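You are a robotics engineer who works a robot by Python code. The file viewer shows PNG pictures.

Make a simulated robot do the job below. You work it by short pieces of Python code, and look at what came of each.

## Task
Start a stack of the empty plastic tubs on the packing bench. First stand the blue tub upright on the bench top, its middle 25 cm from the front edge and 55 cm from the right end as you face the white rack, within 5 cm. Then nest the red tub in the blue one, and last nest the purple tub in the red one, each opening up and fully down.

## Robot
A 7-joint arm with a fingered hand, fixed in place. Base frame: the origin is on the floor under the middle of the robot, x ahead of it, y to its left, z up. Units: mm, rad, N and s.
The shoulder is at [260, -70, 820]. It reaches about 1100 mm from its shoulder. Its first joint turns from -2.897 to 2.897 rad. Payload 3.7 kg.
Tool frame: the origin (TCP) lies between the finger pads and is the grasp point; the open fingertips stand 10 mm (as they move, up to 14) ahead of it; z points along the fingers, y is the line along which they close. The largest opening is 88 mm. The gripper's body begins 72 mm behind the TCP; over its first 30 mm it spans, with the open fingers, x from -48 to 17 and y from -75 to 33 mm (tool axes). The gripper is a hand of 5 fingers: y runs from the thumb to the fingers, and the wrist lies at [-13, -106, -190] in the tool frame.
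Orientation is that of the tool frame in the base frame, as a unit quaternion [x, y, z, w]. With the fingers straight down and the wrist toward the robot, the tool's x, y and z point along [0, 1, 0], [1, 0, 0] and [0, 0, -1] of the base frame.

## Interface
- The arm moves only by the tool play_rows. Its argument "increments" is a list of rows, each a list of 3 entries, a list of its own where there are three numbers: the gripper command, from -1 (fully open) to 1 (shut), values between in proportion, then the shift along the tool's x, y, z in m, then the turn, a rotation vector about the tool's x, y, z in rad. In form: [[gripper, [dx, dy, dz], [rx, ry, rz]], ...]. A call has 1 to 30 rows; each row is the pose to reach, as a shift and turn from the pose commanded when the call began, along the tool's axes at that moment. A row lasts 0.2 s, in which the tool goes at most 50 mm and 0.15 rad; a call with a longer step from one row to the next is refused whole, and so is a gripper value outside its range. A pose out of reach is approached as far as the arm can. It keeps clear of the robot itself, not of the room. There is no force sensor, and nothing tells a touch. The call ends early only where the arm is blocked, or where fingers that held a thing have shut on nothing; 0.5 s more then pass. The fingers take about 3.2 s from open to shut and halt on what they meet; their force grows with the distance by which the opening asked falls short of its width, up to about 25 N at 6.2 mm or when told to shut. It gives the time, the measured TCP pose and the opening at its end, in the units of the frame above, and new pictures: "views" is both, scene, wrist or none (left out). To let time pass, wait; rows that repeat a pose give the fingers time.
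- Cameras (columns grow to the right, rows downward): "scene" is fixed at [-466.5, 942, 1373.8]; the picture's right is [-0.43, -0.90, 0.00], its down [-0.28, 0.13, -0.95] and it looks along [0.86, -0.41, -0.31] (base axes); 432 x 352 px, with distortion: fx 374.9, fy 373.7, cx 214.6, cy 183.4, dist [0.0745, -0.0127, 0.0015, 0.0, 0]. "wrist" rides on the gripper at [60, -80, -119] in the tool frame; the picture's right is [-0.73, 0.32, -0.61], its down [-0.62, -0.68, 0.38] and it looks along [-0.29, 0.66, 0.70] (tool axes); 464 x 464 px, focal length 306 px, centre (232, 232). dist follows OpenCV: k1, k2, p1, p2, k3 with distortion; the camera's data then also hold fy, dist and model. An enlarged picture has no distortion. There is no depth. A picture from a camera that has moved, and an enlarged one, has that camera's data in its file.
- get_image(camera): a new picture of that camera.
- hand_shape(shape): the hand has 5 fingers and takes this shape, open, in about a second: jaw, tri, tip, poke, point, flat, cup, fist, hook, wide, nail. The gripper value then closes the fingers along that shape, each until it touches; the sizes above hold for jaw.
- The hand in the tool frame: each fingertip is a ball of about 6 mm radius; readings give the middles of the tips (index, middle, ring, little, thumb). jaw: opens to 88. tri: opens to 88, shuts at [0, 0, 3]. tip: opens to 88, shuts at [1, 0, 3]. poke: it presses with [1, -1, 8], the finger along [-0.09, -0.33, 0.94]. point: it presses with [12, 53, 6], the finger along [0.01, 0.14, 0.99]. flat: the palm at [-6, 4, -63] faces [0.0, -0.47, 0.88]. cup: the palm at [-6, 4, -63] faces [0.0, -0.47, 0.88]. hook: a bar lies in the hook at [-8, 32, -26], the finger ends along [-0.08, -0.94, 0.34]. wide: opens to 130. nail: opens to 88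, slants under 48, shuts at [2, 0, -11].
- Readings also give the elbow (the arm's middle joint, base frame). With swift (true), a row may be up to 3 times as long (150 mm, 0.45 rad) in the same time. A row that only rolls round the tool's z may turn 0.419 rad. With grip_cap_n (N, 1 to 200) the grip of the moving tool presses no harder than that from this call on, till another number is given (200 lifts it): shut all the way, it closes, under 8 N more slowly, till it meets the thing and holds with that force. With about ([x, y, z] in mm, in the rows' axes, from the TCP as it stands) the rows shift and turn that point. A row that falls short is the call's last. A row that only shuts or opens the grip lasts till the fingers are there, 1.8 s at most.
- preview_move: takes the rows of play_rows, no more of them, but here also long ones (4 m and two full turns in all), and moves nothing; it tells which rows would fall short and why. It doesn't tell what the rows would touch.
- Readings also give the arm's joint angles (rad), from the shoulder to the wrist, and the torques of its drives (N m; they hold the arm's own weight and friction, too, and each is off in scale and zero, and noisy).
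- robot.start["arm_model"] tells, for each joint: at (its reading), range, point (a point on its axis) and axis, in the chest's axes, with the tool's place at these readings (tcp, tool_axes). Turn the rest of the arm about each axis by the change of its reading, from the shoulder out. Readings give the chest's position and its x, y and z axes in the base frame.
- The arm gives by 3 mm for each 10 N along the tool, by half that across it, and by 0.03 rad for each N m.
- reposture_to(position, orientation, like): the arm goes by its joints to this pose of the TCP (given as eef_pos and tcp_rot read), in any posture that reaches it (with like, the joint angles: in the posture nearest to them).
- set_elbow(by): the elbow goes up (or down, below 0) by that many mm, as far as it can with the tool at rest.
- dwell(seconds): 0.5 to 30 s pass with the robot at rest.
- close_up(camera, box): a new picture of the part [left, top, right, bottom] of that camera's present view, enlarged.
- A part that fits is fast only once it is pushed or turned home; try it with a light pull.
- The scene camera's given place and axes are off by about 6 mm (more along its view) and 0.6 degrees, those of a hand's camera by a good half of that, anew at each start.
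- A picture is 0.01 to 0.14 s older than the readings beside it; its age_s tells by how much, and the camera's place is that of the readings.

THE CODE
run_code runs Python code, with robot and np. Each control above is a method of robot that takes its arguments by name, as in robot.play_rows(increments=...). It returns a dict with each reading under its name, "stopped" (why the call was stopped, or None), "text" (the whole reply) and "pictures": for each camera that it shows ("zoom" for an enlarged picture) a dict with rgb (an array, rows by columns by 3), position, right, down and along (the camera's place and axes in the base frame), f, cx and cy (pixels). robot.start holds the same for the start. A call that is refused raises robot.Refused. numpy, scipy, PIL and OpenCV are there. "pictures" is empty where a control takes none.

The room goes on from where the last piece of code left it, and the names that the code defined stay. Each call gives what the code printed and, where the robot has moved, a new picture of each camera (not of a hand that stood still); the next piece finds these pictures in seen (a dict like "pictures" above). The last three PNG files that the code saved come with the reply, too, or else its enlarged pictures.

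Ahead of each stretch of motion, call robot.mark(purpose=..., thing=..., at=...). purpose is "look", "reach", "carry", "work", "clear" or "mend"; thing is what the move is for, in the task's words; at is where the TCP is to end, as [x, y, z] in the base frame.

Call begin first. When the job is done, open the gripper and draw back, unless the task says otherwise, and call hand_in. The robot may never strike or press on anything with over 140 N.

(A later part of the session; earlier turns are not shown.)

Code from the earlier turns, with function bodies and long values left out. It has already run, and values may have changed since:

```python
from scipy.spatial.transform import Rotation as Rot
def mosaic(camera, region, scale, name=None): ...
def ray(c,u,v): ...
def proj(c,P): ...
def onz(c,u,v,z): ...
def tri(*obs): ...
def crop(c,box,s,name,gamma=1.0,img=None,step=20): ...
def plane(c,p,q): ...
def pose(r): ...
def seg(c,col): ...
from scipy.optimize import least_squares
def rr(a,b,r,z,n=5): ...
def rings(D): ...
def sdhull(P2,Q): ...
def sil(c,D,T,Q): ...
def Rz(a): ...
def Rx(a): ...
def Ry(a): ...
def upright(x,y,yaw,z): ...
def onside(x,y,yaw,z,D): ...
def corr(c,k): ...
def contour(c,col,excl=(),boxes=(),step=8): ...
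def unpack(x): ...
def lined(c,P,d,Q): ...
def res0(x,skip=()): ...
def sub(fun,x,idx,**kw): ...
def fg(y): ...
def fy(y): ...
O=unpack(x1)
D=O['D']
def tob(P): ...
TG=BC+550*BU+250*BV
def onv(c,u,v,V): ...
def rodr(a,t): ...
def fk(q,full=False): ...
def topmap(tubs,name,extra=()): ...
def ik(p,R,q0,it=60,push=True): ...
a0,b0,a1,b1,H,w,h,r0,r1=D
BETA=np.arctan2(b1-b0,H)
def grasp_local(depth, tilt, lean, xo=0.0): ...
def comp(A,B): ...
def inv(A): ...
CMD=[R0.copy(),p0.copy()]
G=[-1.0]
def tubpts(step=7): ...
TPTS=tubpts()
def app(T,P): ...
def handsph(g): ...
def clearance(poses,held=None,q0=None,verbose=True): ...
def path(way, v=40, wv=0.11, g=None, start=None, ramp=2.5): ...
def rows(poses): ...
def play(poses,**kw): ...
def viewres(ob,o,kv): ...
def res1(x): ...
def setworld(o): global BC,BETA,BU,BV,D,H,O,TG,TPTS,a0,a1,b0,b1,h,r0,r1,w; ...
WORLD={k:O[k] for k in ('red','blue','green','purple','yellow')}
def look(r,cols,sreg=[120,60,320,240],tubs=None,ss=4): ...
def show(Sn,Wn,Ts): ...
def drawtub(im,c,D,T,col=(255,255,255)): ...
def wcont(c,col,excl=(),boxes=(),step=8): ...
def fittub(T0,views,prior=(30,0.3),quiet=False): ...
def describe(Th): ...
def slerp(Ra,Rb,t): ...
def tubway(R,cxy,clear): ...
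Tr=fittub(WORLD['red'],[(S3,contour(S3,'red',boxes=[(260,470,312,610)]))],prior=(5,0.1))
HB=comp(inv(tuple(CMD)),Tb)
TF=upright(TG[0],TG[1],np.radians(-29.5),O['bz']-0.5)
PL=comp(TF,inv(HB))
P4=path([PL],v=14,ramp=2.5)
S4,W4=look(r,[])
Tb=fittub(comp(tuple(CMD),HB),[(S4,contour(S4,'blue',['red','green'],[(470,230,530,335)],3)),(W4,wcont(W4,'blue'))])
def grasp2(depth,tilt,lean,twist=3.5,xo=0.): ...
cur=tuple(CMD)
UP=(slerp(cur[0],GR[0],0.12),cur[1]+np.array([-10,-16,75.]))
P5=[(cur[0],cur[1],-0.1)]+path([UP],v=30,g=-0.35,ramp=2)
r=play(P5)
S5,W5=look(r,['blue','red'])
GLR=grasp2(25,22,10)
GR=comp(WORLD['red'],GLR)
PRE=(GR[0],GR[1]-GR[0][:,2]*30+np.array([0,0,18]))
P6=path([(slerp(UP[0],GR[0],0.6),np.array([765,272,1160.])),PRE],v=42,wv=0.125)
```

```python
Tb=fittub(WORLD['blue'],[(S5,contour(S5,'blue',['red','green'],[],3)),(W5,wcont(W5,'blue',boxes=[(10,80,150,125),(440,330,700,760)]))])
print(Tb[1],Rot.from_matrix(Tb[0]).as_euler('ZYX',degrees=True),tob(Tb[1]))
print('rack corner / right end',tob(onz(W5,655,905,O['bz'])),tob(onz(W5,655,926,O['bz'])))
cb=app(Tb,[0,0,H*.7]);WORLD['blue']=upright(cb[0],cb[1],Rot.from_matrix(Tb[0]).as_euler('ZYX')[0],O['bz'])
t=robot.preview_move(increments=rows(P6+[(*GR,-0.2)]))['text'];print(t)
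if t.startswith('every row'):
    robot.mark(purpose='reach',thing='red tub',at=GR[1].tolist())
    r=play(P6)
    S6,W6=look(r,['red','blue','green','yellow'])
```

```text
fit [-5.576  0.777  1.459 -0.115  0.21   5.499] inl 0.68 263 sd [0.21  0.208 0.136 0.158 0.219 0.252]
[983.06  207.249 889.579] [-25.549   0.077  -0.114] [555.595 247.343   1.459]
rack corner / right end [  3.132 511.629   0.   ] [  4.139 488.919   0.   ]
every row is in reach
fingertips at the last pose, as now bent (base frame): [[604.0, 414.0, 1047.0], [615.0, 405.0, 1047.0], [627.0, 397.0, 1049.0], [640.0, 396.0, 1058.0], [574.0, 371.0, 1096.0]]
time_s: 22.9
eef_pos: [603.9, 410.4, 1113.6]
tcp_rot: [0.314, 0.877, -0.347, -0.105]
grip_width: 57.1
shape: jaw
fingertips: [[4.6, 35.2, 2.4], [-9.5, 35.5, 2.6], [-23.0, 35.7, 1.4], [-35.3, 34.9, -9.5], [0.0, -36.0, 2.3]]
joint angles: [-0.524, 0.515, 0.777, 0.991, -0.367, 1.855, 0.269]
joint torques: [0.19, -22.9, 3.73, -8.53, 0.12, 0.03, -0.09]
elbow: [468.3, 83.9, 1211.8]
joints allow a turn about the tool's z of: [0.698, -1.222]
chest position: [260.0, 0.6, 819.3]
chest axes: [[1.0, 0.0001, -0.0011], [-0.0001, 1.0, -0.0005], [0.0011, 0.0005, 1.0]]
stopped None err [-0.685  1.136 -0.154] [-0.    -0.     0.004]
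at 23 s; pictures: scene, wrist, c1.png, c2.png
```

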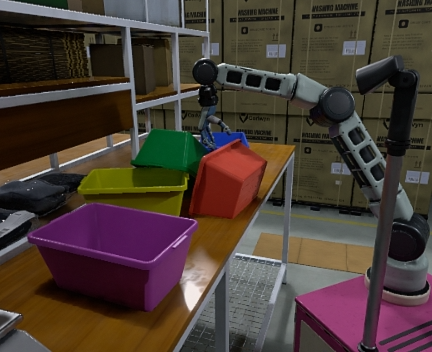

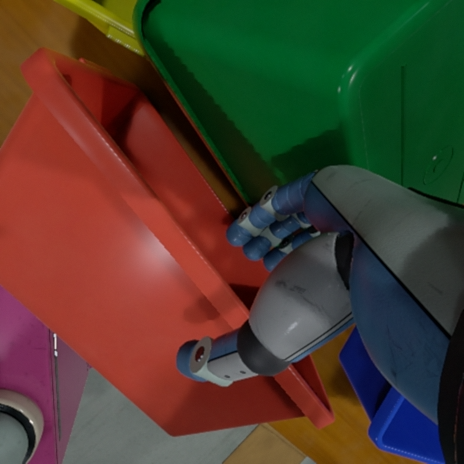

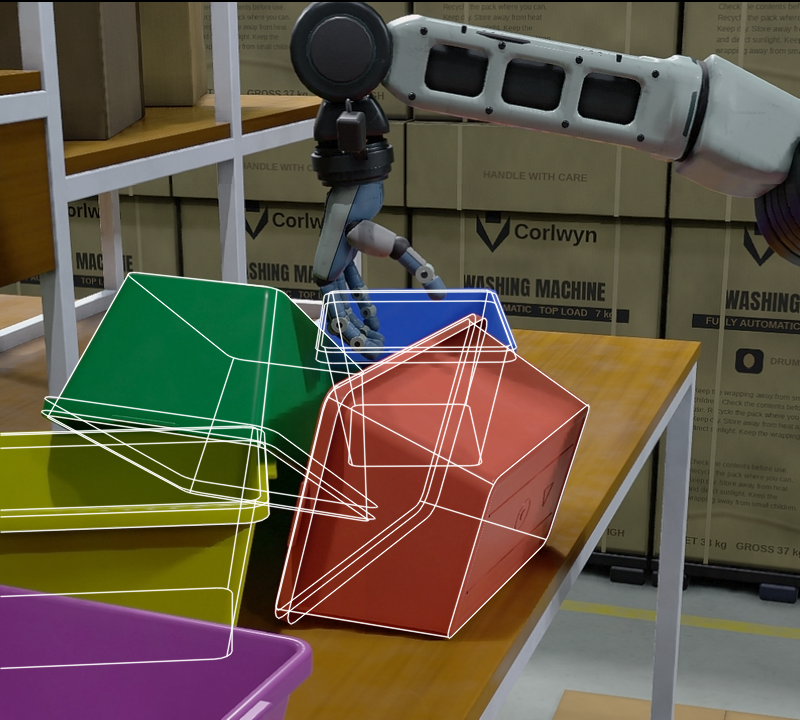

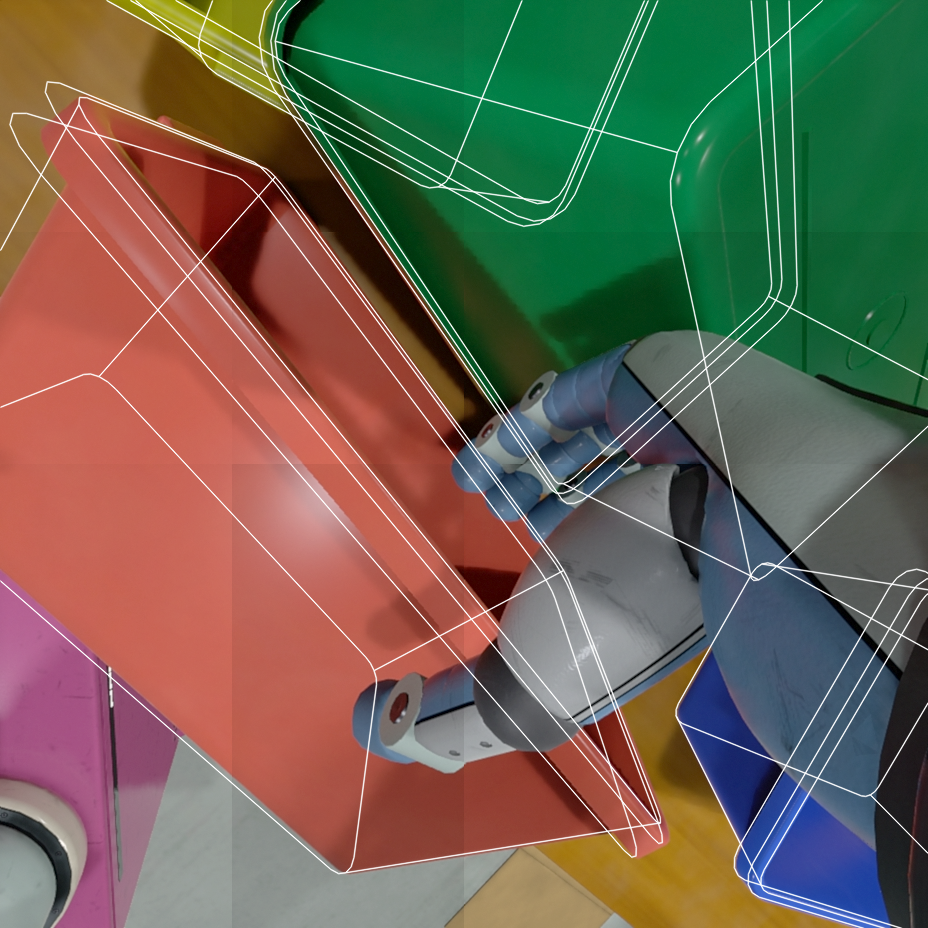

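```python
Qm=np.array([(80,97),(60,110),(43,133),(52,160),(66,185),(35,240),(5,290),(110,108),(140,119),(3,578),(90,650),(180,733),(260,805),(335,868),(360,871),(450,856),(540,841),(610,830),(625,845),(640,857),(655,851),(669,838),(660,815),(640,770),(620,725),(340,272),(390,343),(440,412)],float)
Qa=wcont(W6,'red',boxes=[(150,110,700,720),(340,660,600,780),(0,590,190,928)])
Tr=fittub(WORLD['red'],[(S6,contour(S6,'red',boxes=[(260,470,312,610)],step=12)),(W6,np.vstack([Qm,Qa]))],prior=(15,0.05))
print('red',Tr[1]-WORLD['red'][1],Rot.from_matrix(Tr[0]@WORLD['red'][0].T).as_rotvec(),app(Tr,TPTS)[:,2].min())
show(S6,W6,[Tr]);WORLD['red']=Tr
GR=comp(Tr,GLR);P7=path([GR],v=18,g=-0.2);q=clearance(P7)
HN=inv(grasp2(24,17,10,4.5))
TB=WORLD['blue'];back=-Tr[0][:,2]*[1,1,0];back/=np.linalg.norm(back);c0=app(Tr,[0,0,H/2]);print(c0,back)
def redpath(GR,HN):
    Tn=comp(GR,HN);Rend=TB[0]
    way=[(GR[0],GR[1]+back*32+Tr[0][:,0]*6+[0,0,22]),
      (slerp(GR[0],(comp(TB,inv(HN)))[0],0.08),GR[1]+back*62+Tr[0][:,0]*45+[0,0,100]),
      comp(tubway(slerp(Tn[0],Rend,0.55),(745,205),185),inv(HN)),
      comp(tubway(Rend,TB[1][:2],165),inv(HN))]
    return path(way,start=GR,v=36,wv=0.1,ramp=3.5)
G[0]=1;P8=redpath(GR,HN);G[0]=-0.35
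clearance(P8,('red',HN),q0=q)
```

```text
fit [ 3.749 -2.725 -2.015 -0.088  0.723 -0.817] inl 0.85 226 sd [0.127 0.109 0.205 0.222 0.205 0.1  ]
red [ 3.289 -2.33  -1.617] [-0.001  0.007 -0.008] 886.3604415286428
 0 [ 604.  407. 1109.] g-0.32 q[-0.51  0.51  0.78  1.01 -0.36  1.84  0.27] e0 hand red 13 green 26
 1 [ 602.  402. 1099.] g-0.29 q[-0.49  0.49  0.78  1.07 -0.35  1.8   0.27] e0 hand red 10 green 24
 2 [ 599.  396. 1084.] g-0.26 q[-0.46  0.47  0.79  1.14 -0.33  1.76  0.27] e0 hand red 14 green 24
 3 [ 598.  392. 1075.] g-0.23 q[-0.44  0.46  0.79  1.18 -0.32  1.73  0.27] e0 hand red 17 green 27
 4 [ 597.  390. 1072.] g-0.20 q[-0.43  0.45  0.79  1.2  -0.32  1.72  0.27] e0 hand red 17 green 28
[580.225 376.303 972.456] [-0.777 -0.629 -0.   ]
 0 [ 592.  385. 1075.] g1.00 q[-0.42  0.44  0.79  1.21 -0.31  1.72  0.27] e0 hand green 35 | tub green 15 yellow 20 bench -2
 1 [ 582.  374. 1085.] g1.00 q[-0.4   0.4   0.8   1.24 -0.28  1.72  0.26] e0 hand green 51 | tub green 28 yellow 31 bench 7
 2 [ 571.  357. 1104.] g1.00 q[-0.37  0.35  0.81  1.26 -0.25  1.73  0.24] e0 hand  | tub green 42 yellow 44 bench 26
 3 [ 569.  339. 1134.] g1.00 q[-0.33  0.3   0.82  1.24 -0.23  1.76  0.2 ] e0 hand  | tub green 44 yellow 48 bench 55
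 4 [ 575.  321. 1164.] g1.00 q[-0.28  0.26  0.82  1.2  -0.22  1.77  0.14] e0 hand  | tub blue 87 green 39 yellow 46 bench 82
 5 [ 585.  301. 1191.] g1.00 q[-0.23  0.23  0.82  1.17 -0.2   1.77  0.06] e0 hand  | tub blue 70 green 40 yellow 58
 6 [ 600.  278. 1213.] g1.00 q[-0.15  0.18  0.81  1.15 -0.17  1.74 -0.04] e0 hand  | tub blue 62 green 52 yellow 83
 7 [ 617.  254. 1231.] g1.00 q[-0.07  0.14  0.79  1.15 -0.11  1.69 -0.15] e0 hand  | tub blue 62 green 55
 8 [ 638.  229. 1245.] g1.00 q[ 0.02  0.1   0.77  1.15 -0.04  1.63 -0.28] e0 hand  | tub blue 67 green 56
 9 [ 661.  205. 1255.] g1.00 q[ 0.11  0.07  0.73  1.16  0.05  1.56 -0.41] e0 hand  | tub blue 59 green 67
10 [ 686.  183. 1261.] g1.00 q[ 0.19  0.05  0.69  1.18  0.15  1.49 -0.54] e0 hand  | tub blue 50 green 85
11 [ 713.  163. 1262.] g1.00 q[ 0.25  0.05  0.65  1.2   0.25  1.41 -0.66] e0 hand  | tub blue 51
12 [ 743.  147. 1258.] g1.00 q[ 0.29  0.06  0.63  1.22  0.35  1.34 -0.78] e0 hand  | tub blue 55
13 [ 776.  136. 1250.] g1.00 q[ 0.33  0.08  0.61  1.24  0.43  1.26 -0.89] e0 hand  | tub blue 61
14 [ 808.  129. 1238.] g1.00 q[ 0.35  0.12  0.6   1.26  0.51  1.18 -1.  ] e0 hand  | tub blue 61
15 [ 840.  126. 1224.] g1.00 q[ 0.37  0.17  0.61  1.27  0.58  1.11 -1.1 ] e0 hand  | tub blue 57
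16 [ 871.  125. 1208.] g1.00 q[ 0.38  0.22  0.62  1.28  0.64  1.04 -1.19] e0 hand  | tub blue 51
17 [ 902.  125. 1191.] g1.00 q[ 0.39  0.28  0.64  1.28  0.69  0.98 -1.28] e0 hand  | tub blue 43
18 [ 925.  126. 1178.] g1.00 q[ 0.39  0.33  0.66  1.27  0.73  0.94 -1.35] e0 hand  | tub blue 38
19 [ 938.  126. 1170.] g1.00 q[ 0.4   0.37  0.67  1.26  0.75  0.92 -1.4 ] e0 hand  | tub blue 39
20 [ 944.  126. 1167.] g1.00 q[ 0.4   0.38  0.68  1.26  0.76  0.91 -1.41] e0 hand  | tub blue 40
at 23 s; pictures: c1.png, c2.png
```

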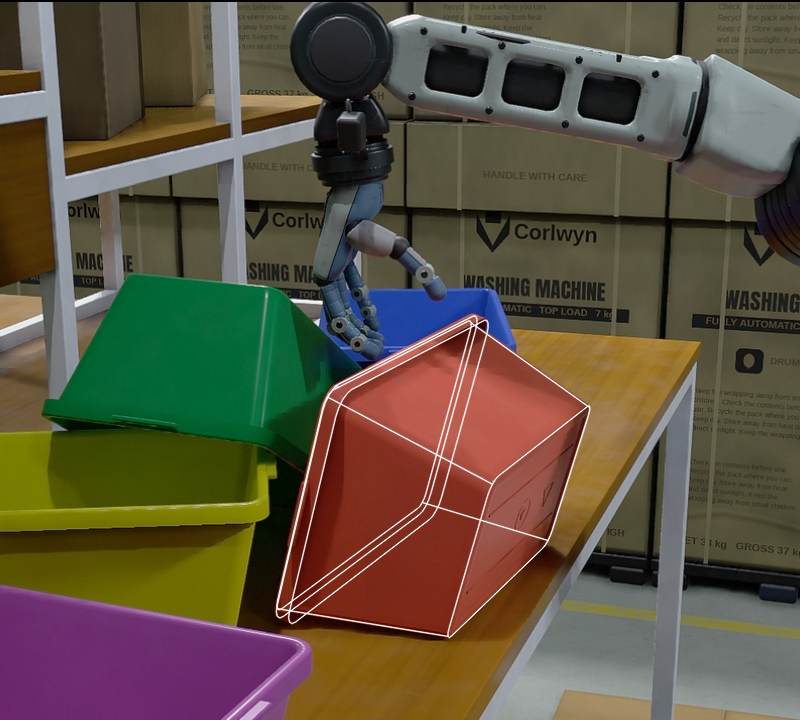

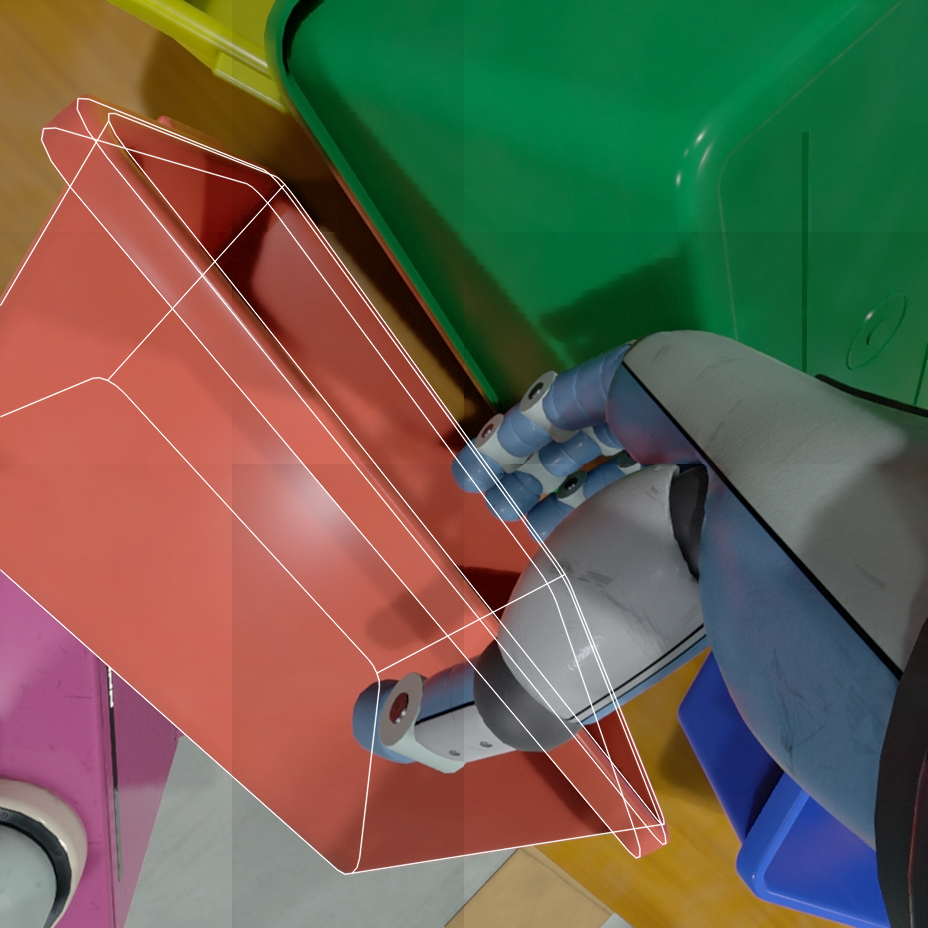

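```python
GLR=grasp2(27,21,11);GR=comp(Tr,GLR);P7=path([GR],v=18,g=-0.2)+[(*GR,1.0)]*2
robot.mark(purpose='reach',thing='red tub',at=GR[1].tolist())
r=play(P7)
S7,W7=look(r,[])
Tr2=fittub(Tr,[(S7,contour(S7,'red',boxes=[(260,470,312,610),(340,300,440,385)],step=12)),(W7,wcont(W7,'red',boxes=[(0,590,190,928)]))],prior=(15,0.1))
show(S7,W7,[Tr2]);HR=comp(inv(tuple(CMD)),Tr2);describe(HR)
```

```text
time_s: 27.3
eef_pos: [595.5, 388.8, 1070.7]
tcp_rot: [0.31, 0.872, -0.363, -0.108]
grip_width: 0.2
shape: jaw
fingertips: [[4.8, -0.3, 3.5], [-10.0, -1.6, 3.5], [-22.8, -1.0, 0.4], [-35.5, 30.7, -9.4], [1.2, -10.1, 2.4]]
joint angles: [-0.447, 0.457, 0.78, 1.194, -0.319, 1.744, 0.26]
joint torques: [-0.08, -19.84, 3.69, -8.81, 0.12, -0.51, -0.06]
elbow: [456.4, 57.3, 1224.9]
joints allow a turn about the tool's z of: [0.873, -1.571]
chest position: [260.0, 0.5, 819.3]
chest axes: [[1.0, 0.0, -0.001], [0.0, 1.0, -0.0004], [0.001, 0.0004, 1.0]]
stopped None err [-0.069 -0.362  0.135] [-0.009  0.005  0.003]
fit [ 0.786  0.891  1.004  1.755 -2.896 -0.971] inl 0.87 246 sd [0.093 0.165 0.162 0.177 0.176 0.111]
pinch (x,n,depth) [-0.695  0.894 26.27 ] lean,tilt,twist [11.072 19.201  4.388]
at 27 s; pictures: scene, wrist, c1.png, c2.png
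```

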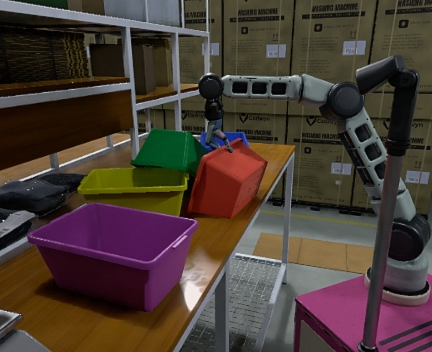

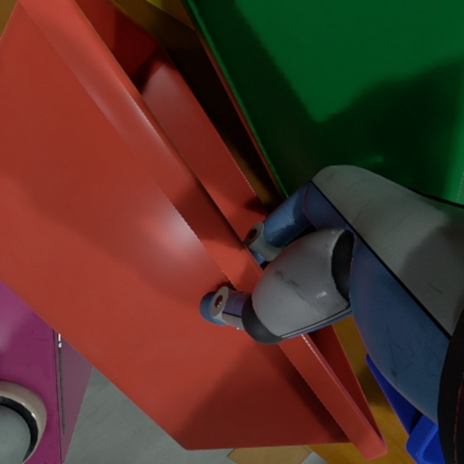

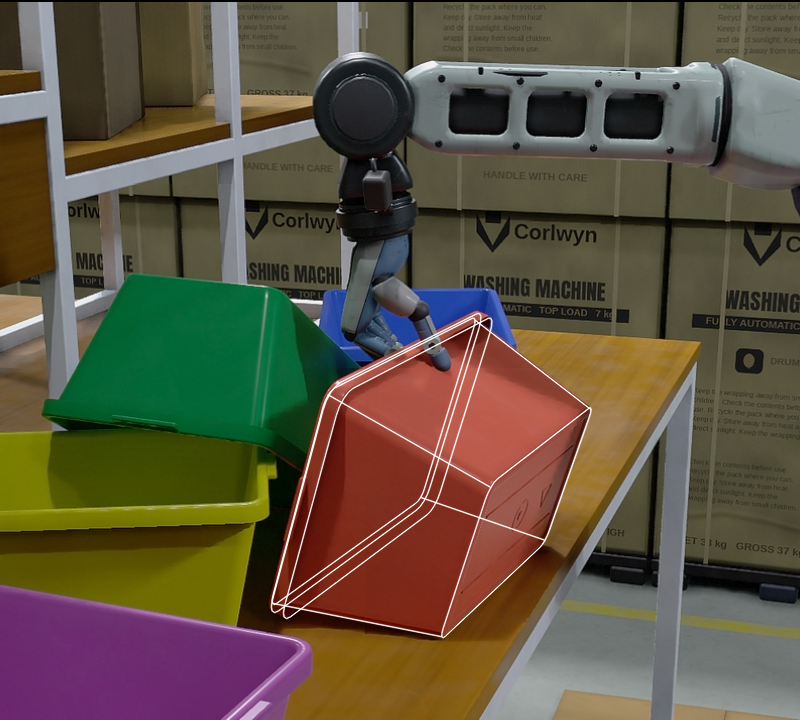

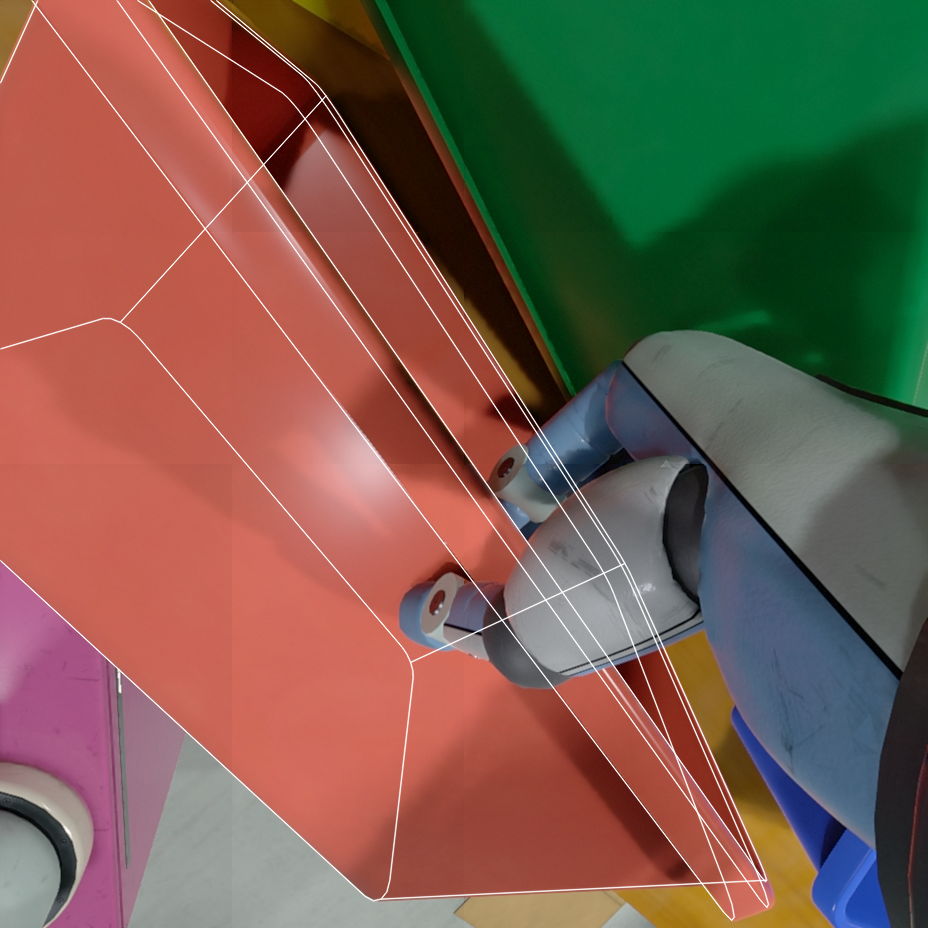

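```python
HN=inv(grasp2(26,18,11,5))
Tn=comp(GR,HN)
way=[(GR[0],GR[1]+back*42+Tr[0][:,0]*6+[0,0,24]),
  (slerp(GR[0],(comp(TB,inv(HN)))[0],0.08),GR[1]+back*82+Tr[0][:,0]*42+[0,0,100]),
  comp(tubway(slerp(Tn[0],TB[0],0.55),(730,200),188),inv(HN)),
  comp(tubway(TB[0],TB[1][:2],170),inv(HN))]
P8=path(way,v=36,wv=0.1,ramp=3.5)
clearance(P8[::2],('red',HN));t=robot.preview_move(increments=rows(P8))['text'];print(t)
if t.startswith('every row'):
    robot.mark(purpose='carry',thing='red tub',at=(comp(TB,inv(HN))[1]+[0,0,38]).tolist())
    r=play(P8)
    S8,W8=look(r,[])
    Tr2=fittub(comp(tuple(CMD),HN),[(S8,contour(S8,'red',boxes=[(470,100,540,190)],step=4)),(W8,wcont(W8,'red'))])
    show(S8,W8,[Tr2,WORLD['blue'],WORLD['green'],WORLD['yellow']]);HR=comp(inv(tuple(CMD)),Tr2);describe(HR)
    print(Tr2[1],Rot.from_matrix(Tr2[0]).as_euler('ZYX',degrees=True))
```

```text
0 [ 590.  384. 1074.] g1.00 q[-0.43  0.44  0.78  1.21 -0.31  1.73  0.26] e0 hand green 36 | tub green 22 yellow 23 bench -1
 1 [ 565.  355. 1097.] g1.00 q[-0.37  0.34  0.8   1.28 -0.25  1.74  0.24] e0 hand  | tub green 54 yellow 51 bench 23
 2 [ 555.  317. 1153.] g1.00 q[-0.28  0.23  0.82  1.27 -0.2   1.77  0.14] e0 hand  | tub green 63 yellow 65 bench 79
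 3 [ 573.  275. 1204.] g1.00 q[-0.15  0.14  0.81  1.23 -0.14  1.74 -0.04] e0 hand  | tub blue 77 green 70 yellow 89
 4 [ 609.  229. 1240.] g1.00 q[ 0.01  0.05  0.75  1.21 -0.02  1.65 -0.27] e0 hand  | tub blue 72 green 77
 5 [ 657.  185. 1259.] g1.00 q[ 0.15  0.    0.66  1.22  0.15  1.52 -0.53] e0 hand  | tub blue 67 green 87
 6 [ 713.  151. 1263.] g1.00 q[ 0.24  0.01  0.58  1.24  0.33  1.38 -0.76] e0 hand  | tub blue 57
 7 [ 777.  130. 1250.] g1.00 q[ 0.29  0.06  0.53  1.27  0.5   1.23 -0.97] e0 hand  | tub blue 67
 8 [ 841.  124. 1225.] g1.00 q[ 0.32  0.15  0.53  1.29  0.65  1.1  -1.17] e0 hand  | tub blue 61
 9 [ 902.  124. 1193.] g1.00 q[ 0.34  0.27  0.55  1.29  0.77  0.99 -1.35] e0 hand  | tub blue 48
10 [ 939.  126. 1173.] g1.00 q[ 0.34  0.35  0.58  1.27  0.83  0.93 -1.46] e0 hand  | tub blue 43
every row is in reach
fingertips at the last pose, as now bent (base frame): [[941.0, 130.0, 1166.0], [954.0, 123.0, 1169.0], [964.0, 117.0, 1175.0], [981.0, 137.0, 1200.0], [941.0, 120.0, 1164.0]]
time_s: 32.7
eef_pos: [943.1, 126.6, 1169.5]
tcp_rot: [0.165, 0.95, 0.213, 0.155]
grip_width: 0.2
shape: jaw
fingertips: [[4.8, 0.7, 2.8], [-9.0, -0.7, 3.3], [-22.8, -1.0, 0.4], [-35.9, 32.0, -8.3], [0.7, -9.2, 2.1]]
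joint angles: [0.332, 0.353, 0.565, 1.265, 0.845, 0.937, -1.477]
joint torques: [0.01, -21.53, 3.02, -11.21, 1.34, -0.53, 0.01]
elbow: [450.6, -112.1, 1245.1]
joints allow a turn about the tool's z of: [1.047, -1.222]
chest position: [260.6, -0.1, 819.1]
chest axes: [[1.0, 0.0, -0.0013], [0.0, 1.0, 0.0003], [0.0013, -0.0003, 1.0]]
stopped None err [-0.626 -0.17  -0.997] [-0.002  0.005  0.003]
fit [-4.187  0.316  2.816  3.308  1.068 -1.386] inl 0.92 347 sd [0.135 0.126 0.09  0.129 0.133 0.143]
pinch (x,n,depth) [-4.437  1.019 27.351] lean,tilt,twist [11.787 16.787  6.365]
[ 978.367  209.903 1060.976] [-26.326   1.379   1.437]
at 33 s; pictures: scene, wrist, c1.png, c2.png
```

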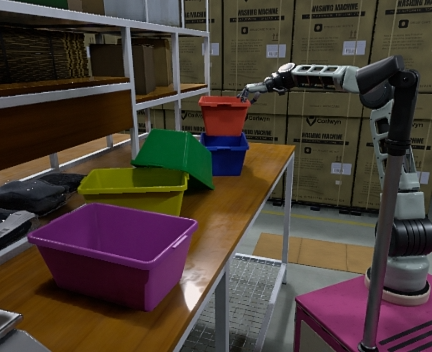

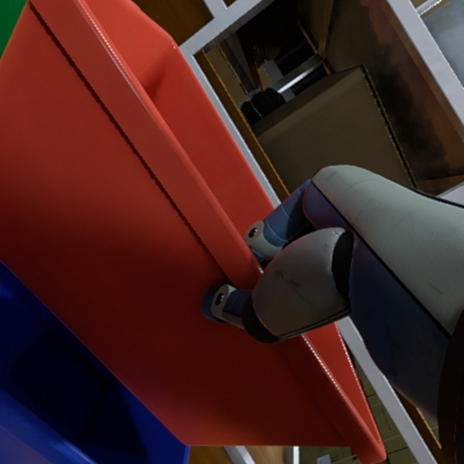

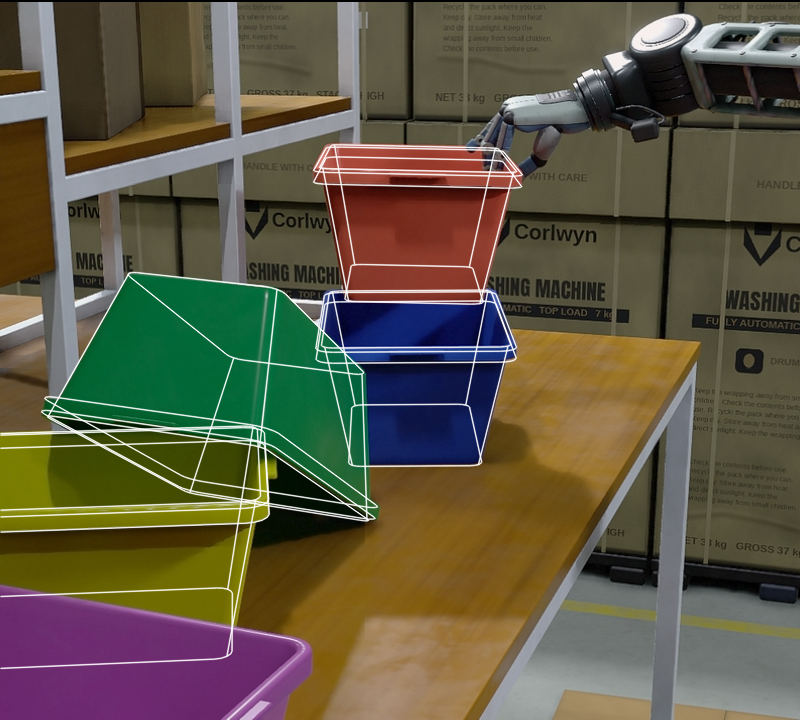

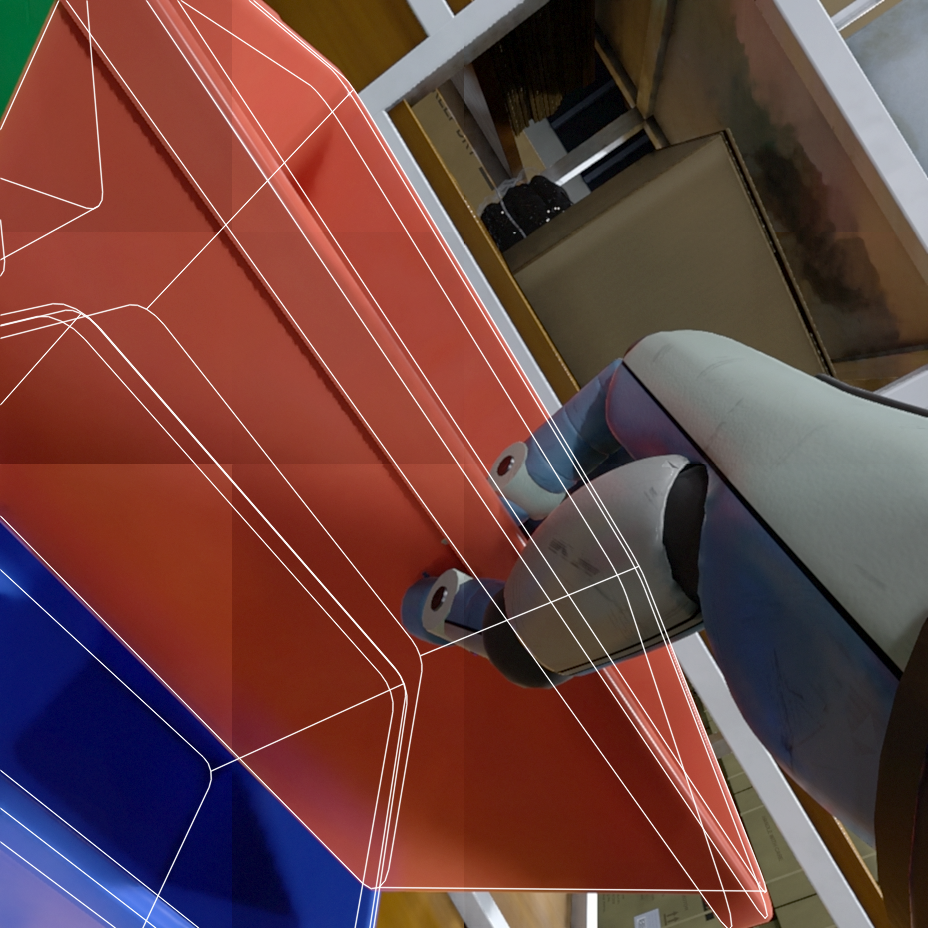

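```python
Tb=fittub(WORLD['blue'],[(S8,contour(S8,'blue',['red','green'],[],3)),(W5,wcont(W5,'blue',boxes=[(10,80,150,125),(440,330,700,760)],step=16)),(W8,np.array([(379,895),(375,922)],float)),(W6,np.array([(712,657),(681,712),(705,770),(735,835),(738,875),(755,897),(830,922)],float))],prior=(10,.02))
print(Tb[1],Rot.from_matrix(Tb[0]).as_euler('ZYX',degrees=True),tob(Tb[1]))
cb=app(Tb,[0,0,H*.7]);TB=WORLD['blue']=upright(cb[0],cb[1],Rot.from_matrix(Tb[0]).as_euler('ZYX')[0],O['bz'])
th=app(inv(HR),r['fingertips'][4]);lift=H-th[2]+8+3;print(th,lift)
A_=comp((TB[0],TB[1]+[0,0,110]),inv(HR));B_=comp((TB[0],TB[1]+[0,0,lift]),inv(HR))
P9=path([A_,B_],v=22,ramp=3)
clearance(P9,('red',HR))
robot.mark(purpose='carry',thing='red tub',at=B_[1].tolist())
r=play(P9)
S9,W9=look(r,[],sreg=[180,100,280,190],ss=6)
```

```text
fit [ -2.796  15.4   -19.023  11.168  19.407   9.865] inl 0.33 296 sd [0.47  0.486 0.524 0.508 0.489 0.488]
[967.2   229.542 870.771] [-19.691  12.721   1.636] [582.563 251.951 -17.349]
[  4.454 -94.32  105.872] 39.316206559926556
 0 [ 945.  128. 1165.] g1.00 q[ 0.33  0.36  0.57  1.26  0.84  0.94 -1.49] e0 hand  | tub blue 30
 1 [ 949.  130. 1153.] g1.00 q[ 0.33  0.38  0.57  1.27  0.84  0.94 -1.52] e0 hand  | tub blue 21
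 2 [ 954.  134. 1135.] g1.00 q[ 0.33  0.41  0.58  1.27  0.84  0.95 -1.57] e0 hand  | tub blue 18
 3 [ 959.  137. 1115.] g1.00 q[ 0.32  0.44  0.59  1.28  0.84  0.95 -1.62] e0 hand  | tub blue 21
 4 [ 961.  138. 1094.] g1.00 q[ 0.33  0.45  0.6   1.31  0.85  0.94 -1.66] e0 hand blue 58 | tub blue 16
 5 [ 961.  138. 1073.] g1.00 q[ 0.34  0.46  0.61  1.36  0.87  0.91 -1.71] e0 hand blue 37 | tub blue 11 green 88 bench 72
 6 [ 960.  138. 1055.] g1.00 q[ 0.35  0.47  0.62  1.4   0.89  0.88 -1.75] e0 hand blue 19 | tub blue 10 green 78 bench 54
 7 [ 960.  137. 1043.] g1.00 q[ 0.36  0.47  0.63  1.43  0.91  0.86 -1.78] e0 hand blue 8 | tub blue 8 green 73 bench 43
 8 [ 959.  137. 1039.] g1.00 q[ 0.37  0.47  0.63  1.44  0.91  0.85 -1.79] e0 hand blue 4 | tub blue 8 green 72 bench 39
time_s: 34.8
eef_pos: [959.2, 137.1, 1039.0]
tcp_rot: [0.108, 0.96, 0.21, 0.154]
grip_width: 0.2
shape: jaw
fingertips: [[3.4, -0.4, 2.3], [-9.0, -0.7, 3.3], [-22.8, -1.0, 0.4], [-35.9, 32.0, -8.3], [0.2, -9.1, 2.0]]
joint angles: [0.37, 0.464, 0.637, 1.44, 0.913, 0.852, -1.789]
joint torques: [-0.17, -23.86, 4.7, -11.25, 1.29, 0.1, 0.01]
elbow: [491.6, -133.9, 1221.9]
joints allow a turn about the tool's z of: [1.047, -2.094]
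chest position: [260.7, -0.2, 819.1]
chest axes: [[1.0, 0.0, -0.0013], [0.0, 1.0, 0.0003], [0.0013, -0.0003, 1.0]]
stopped None err [-0.212  0.124 -0.285] [ 0.003 -0.001 -0.002]
at 35 s; pictures: scene, wrist, c1.png, c2.png
```

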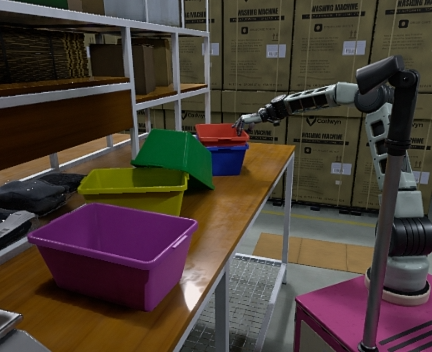

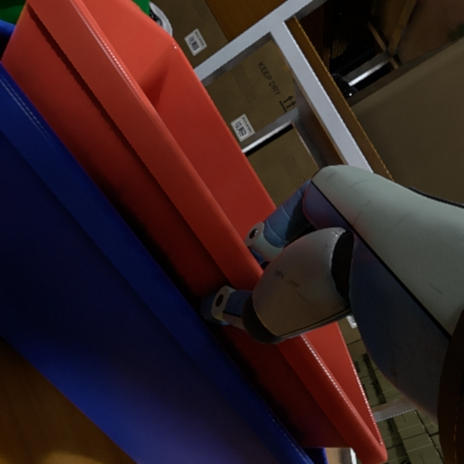

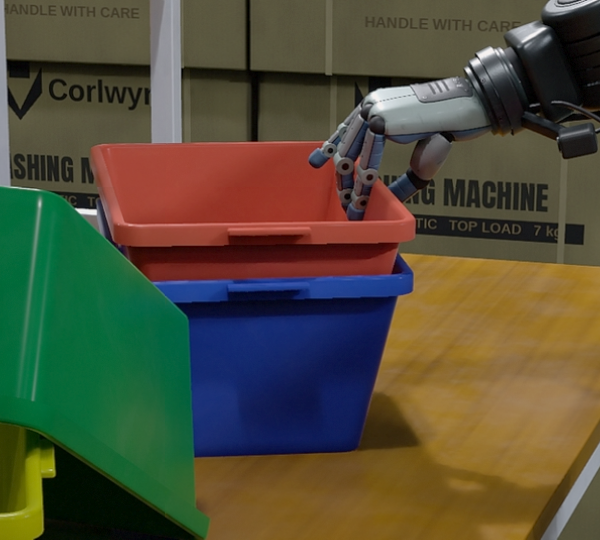

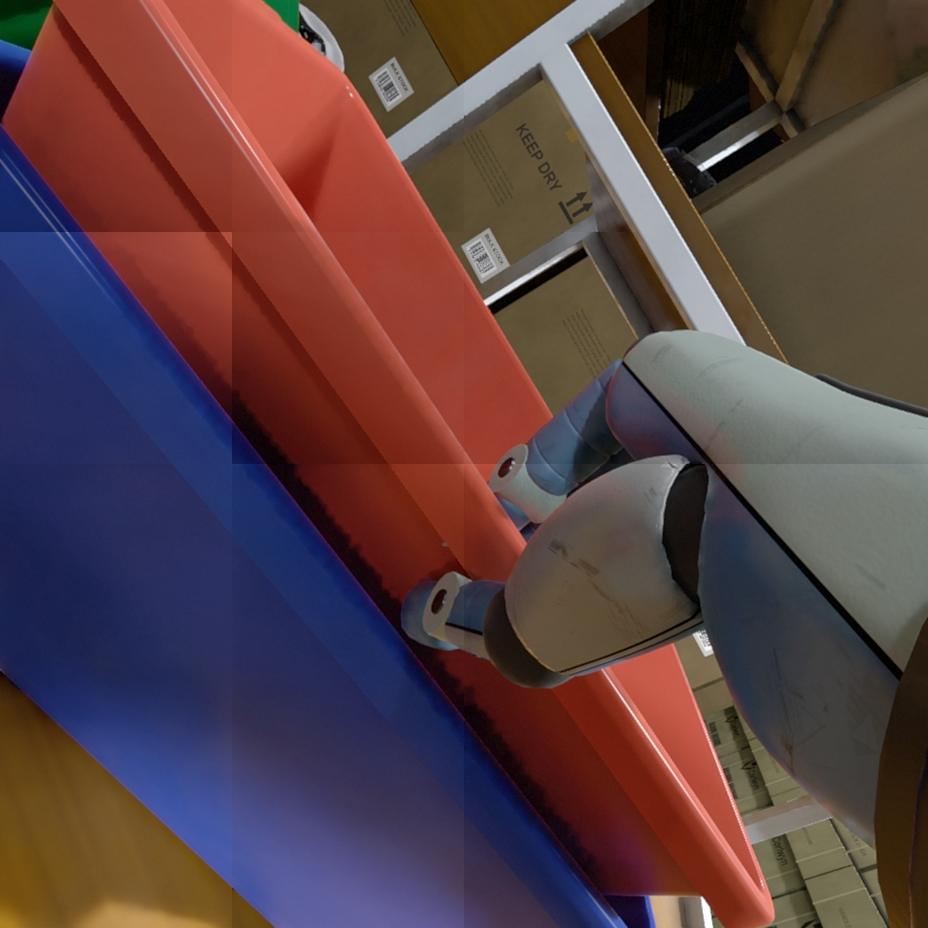

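```python
def fitup(T0,views,z=None,freez=False):
    yaw0=Rot.from_matrix(T0[0]).as_euler('ZYX')[0];z0=T0[1][2] if z is None else z
    mk=lambda y:upright(T0[1][0]+y[0],T0[1][1]+y[1],yaw0+y[2]/100,z0+y[3])
    f=lambda y:np.concatenate([(sil(c,D,mk(y),Q)+0.5)/1.5 for c,Q in views]+[y[:3]/20,[y[3]/(20 if freez else 0.3)]])
    s=least_squares(f,np.zeros(4),loss='soft_l1');s=least_squares(f,s.x,loss='cauchy')
    print('fit',s.x,'inl',(np.abs(s.fun)<2).mean().round(2),len(s.fun));return mk(s.x)
Tb=fitup(upright(983,207,np.radians(-22),O['bz']),[(S9,contour(S9,'blue',['red','green'],[],4)),(W9,np.array([(3,672),(100,762),(200,858),(265,921),(652,905),(654,922),(3,41),(25,47)],float))])
Tr2=fittub(comp(tuple(CMD),HR),[(S9,contour(S9,'red',['blue','green'],boxes=[(300,100,420,225)],step=4)),(W9,wcont(W9,'red',['blue']))])
show(S9,W9,[Tb,Tr2])
for T in (Tb,Tr2): print(T[1],Rot.from_matrix(T[0]).as_euler('ZYX',degrees=True),tob(T[1]))
```

```text
fit [10.855  5.764 -0.003  1.903] inl 0.47 204
fit [ 1.381 -1.195  2.073  0.092 -1.046 -0.749] inl 0.55 280 sd [0.254 0.529 0.211 0.254 0.177 0.451]
[993.855 212.764 890.023] [-22.001   0.      0.   ] [551.836 258.868   1.903]
[987.846 218.914 929.513] [-20.121  -0.545   0.254] [560.434 258.987  41.393]
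at 35 s; pictures: c1.png, c2.png
```

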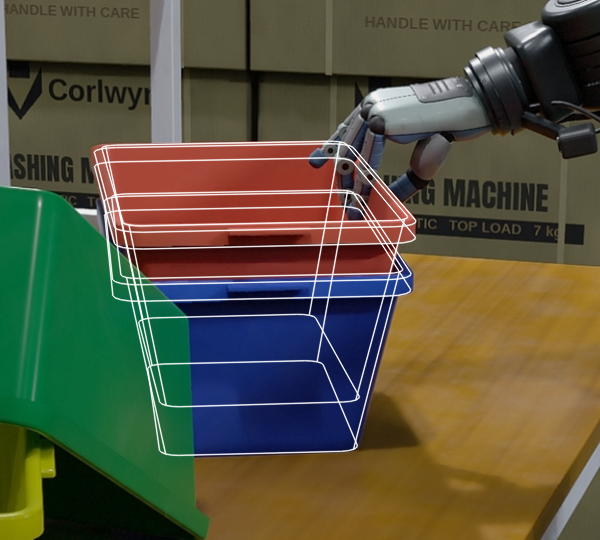

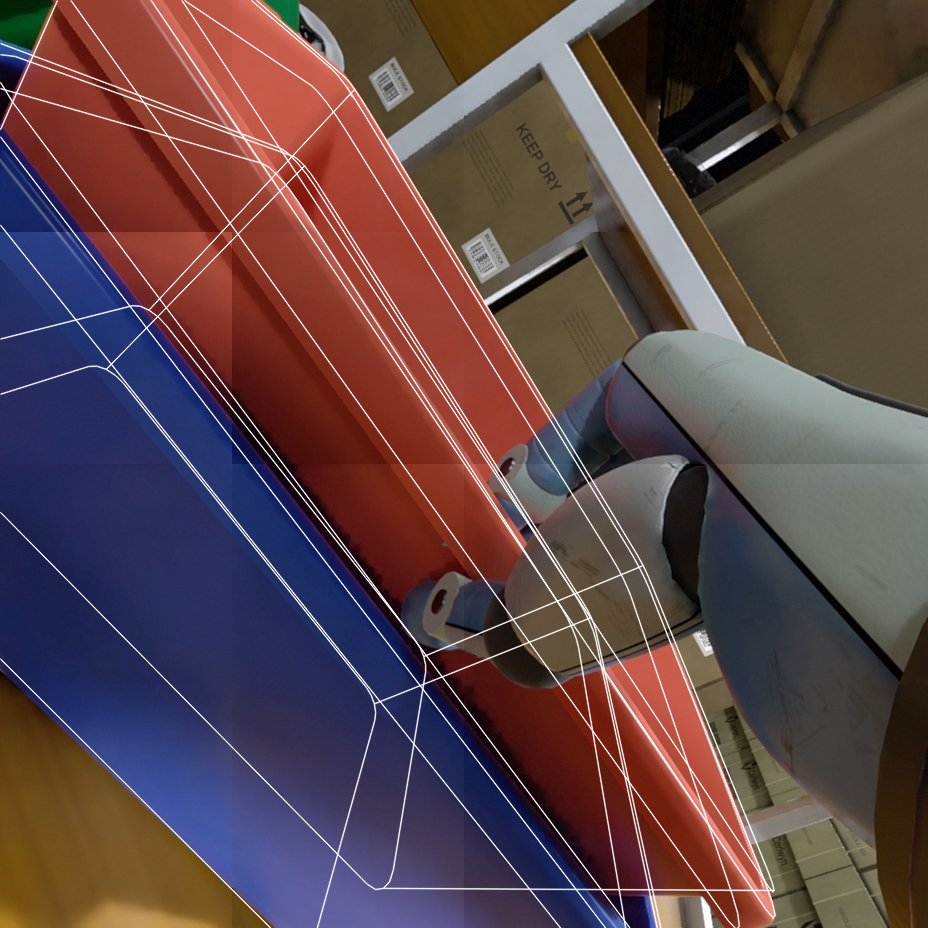

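```python
def cproj(c,P,near=25):
    z=(P-c['position'])@c['along'];f=z>=near
    if f.all(): return proj(c,P)
    A,B,za,zb=P[f],P[~f],z[f],z[~f]
    t=((za[:,None]-near)/(za[:,None]-zb[None]))[...,None]
    return proj(c,np.vstack([A,(A[:,None]*(1-t)+B[None]*t).reshape(-1,3)]))
def sil(c,D,T,Q):
    g=[app(T,x) for x in rings(D)]
    return np.minimum(sdhull(cproj(c,np.vstack(g[:2])),Q),sdhull(cproj(c,np.vstack(g[2:])),Q))
WORLD['blue']=upright(989,214,np.radians(-21.5),O['bz']);WORLD['red']=upright(989,214,np.radians(-21.5),O['bz']+14)
cur=tuple(CMD)
GLP=grasp2(27,17,14,5);GP=comp(WORLD['purple'],GLP)
UP=(slerp(cur[0],GP[0],0.06),cur[1]+np.array([-12,-10,65.]))
G[0]=0.0
P10=[(cur[0],cur[1],0.0)]+path([UP],v=28,g=-0.3,ramp=2);G[0]=1.
clearance(P10)
robot.mark(purpose='clear',thing='red tub',at=UP[1].tolist())
r=play(P10)
S10,W10=look(r,[],sreg=[180,100,280,190],ss=6)
```

```text
0 [ 959.  137. 1039.] g0.00 q[ 0.37  0.47  0.63  1.44  0.91  0.85 -1.79] e0 hand red -2 blue -1
 1 [ 957.  135. 1050.] g-0.07 q[ 0.37  0.46  0.63  1.42  0.9   0.88 -1.77] e0 hand red 1 blue 9
 2 [ 953.  132. 1074.] g-0.15 q[ 0.37  0.45  0.63  1.37  0.88  0.94 -1.73] e0 hand red 21 blue 34
 3 [ 949.  128. 1096.] g-0.22 q[ 0.37  0.44  0.62  1.33  0.86  0.99 -1.7 ] e0 hand red 42 blue 55
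 4 [ 947.  127. 1104.] g-0.30 q[ 0.37  0.44  0.62  1.31  0.86  1.01 -1.69] e0 hand red 50 blue 63
time_s: 39.5
eef_pos: [946.4, 128.1, 1105.4]
tcp_rot: [0.075, 0.963, 0.211, 0.147]
grip_width: 58.7
shape: jaw
fingertips: [[5.8, 33.9, 3.5], [-8.8, 34.6, 3.0], [-23.2, 34.1, 0.2], [-35.4, 34.3, -9.8], [-0.1, -34.7, 2.6]]
joint angles: [0.368, 0.438, 0.623, 1.307, 0.848, 1.012, -1.679]
joint torques: [0.52, -21.79, 3.43, -10.12, 1.0, -0.14, -0.05]
elbow: [481.5, -129.6, 1228.8]
joints allow a turn about the tool's z of: [1.222, -1.396]
chest position: [260.6, -0.2, 819.1]
chest axes: [[1.0, 0.0, -0.0012], [0.0, 1.0, 0.0003], [0.0012, -0.0003, 1.0]]
stopped None err [-1.012  1.124  1.115] [-0.006  0.001  0.003]
at 40 s; pictures: scene, wrist, c1.png, c2.png
```

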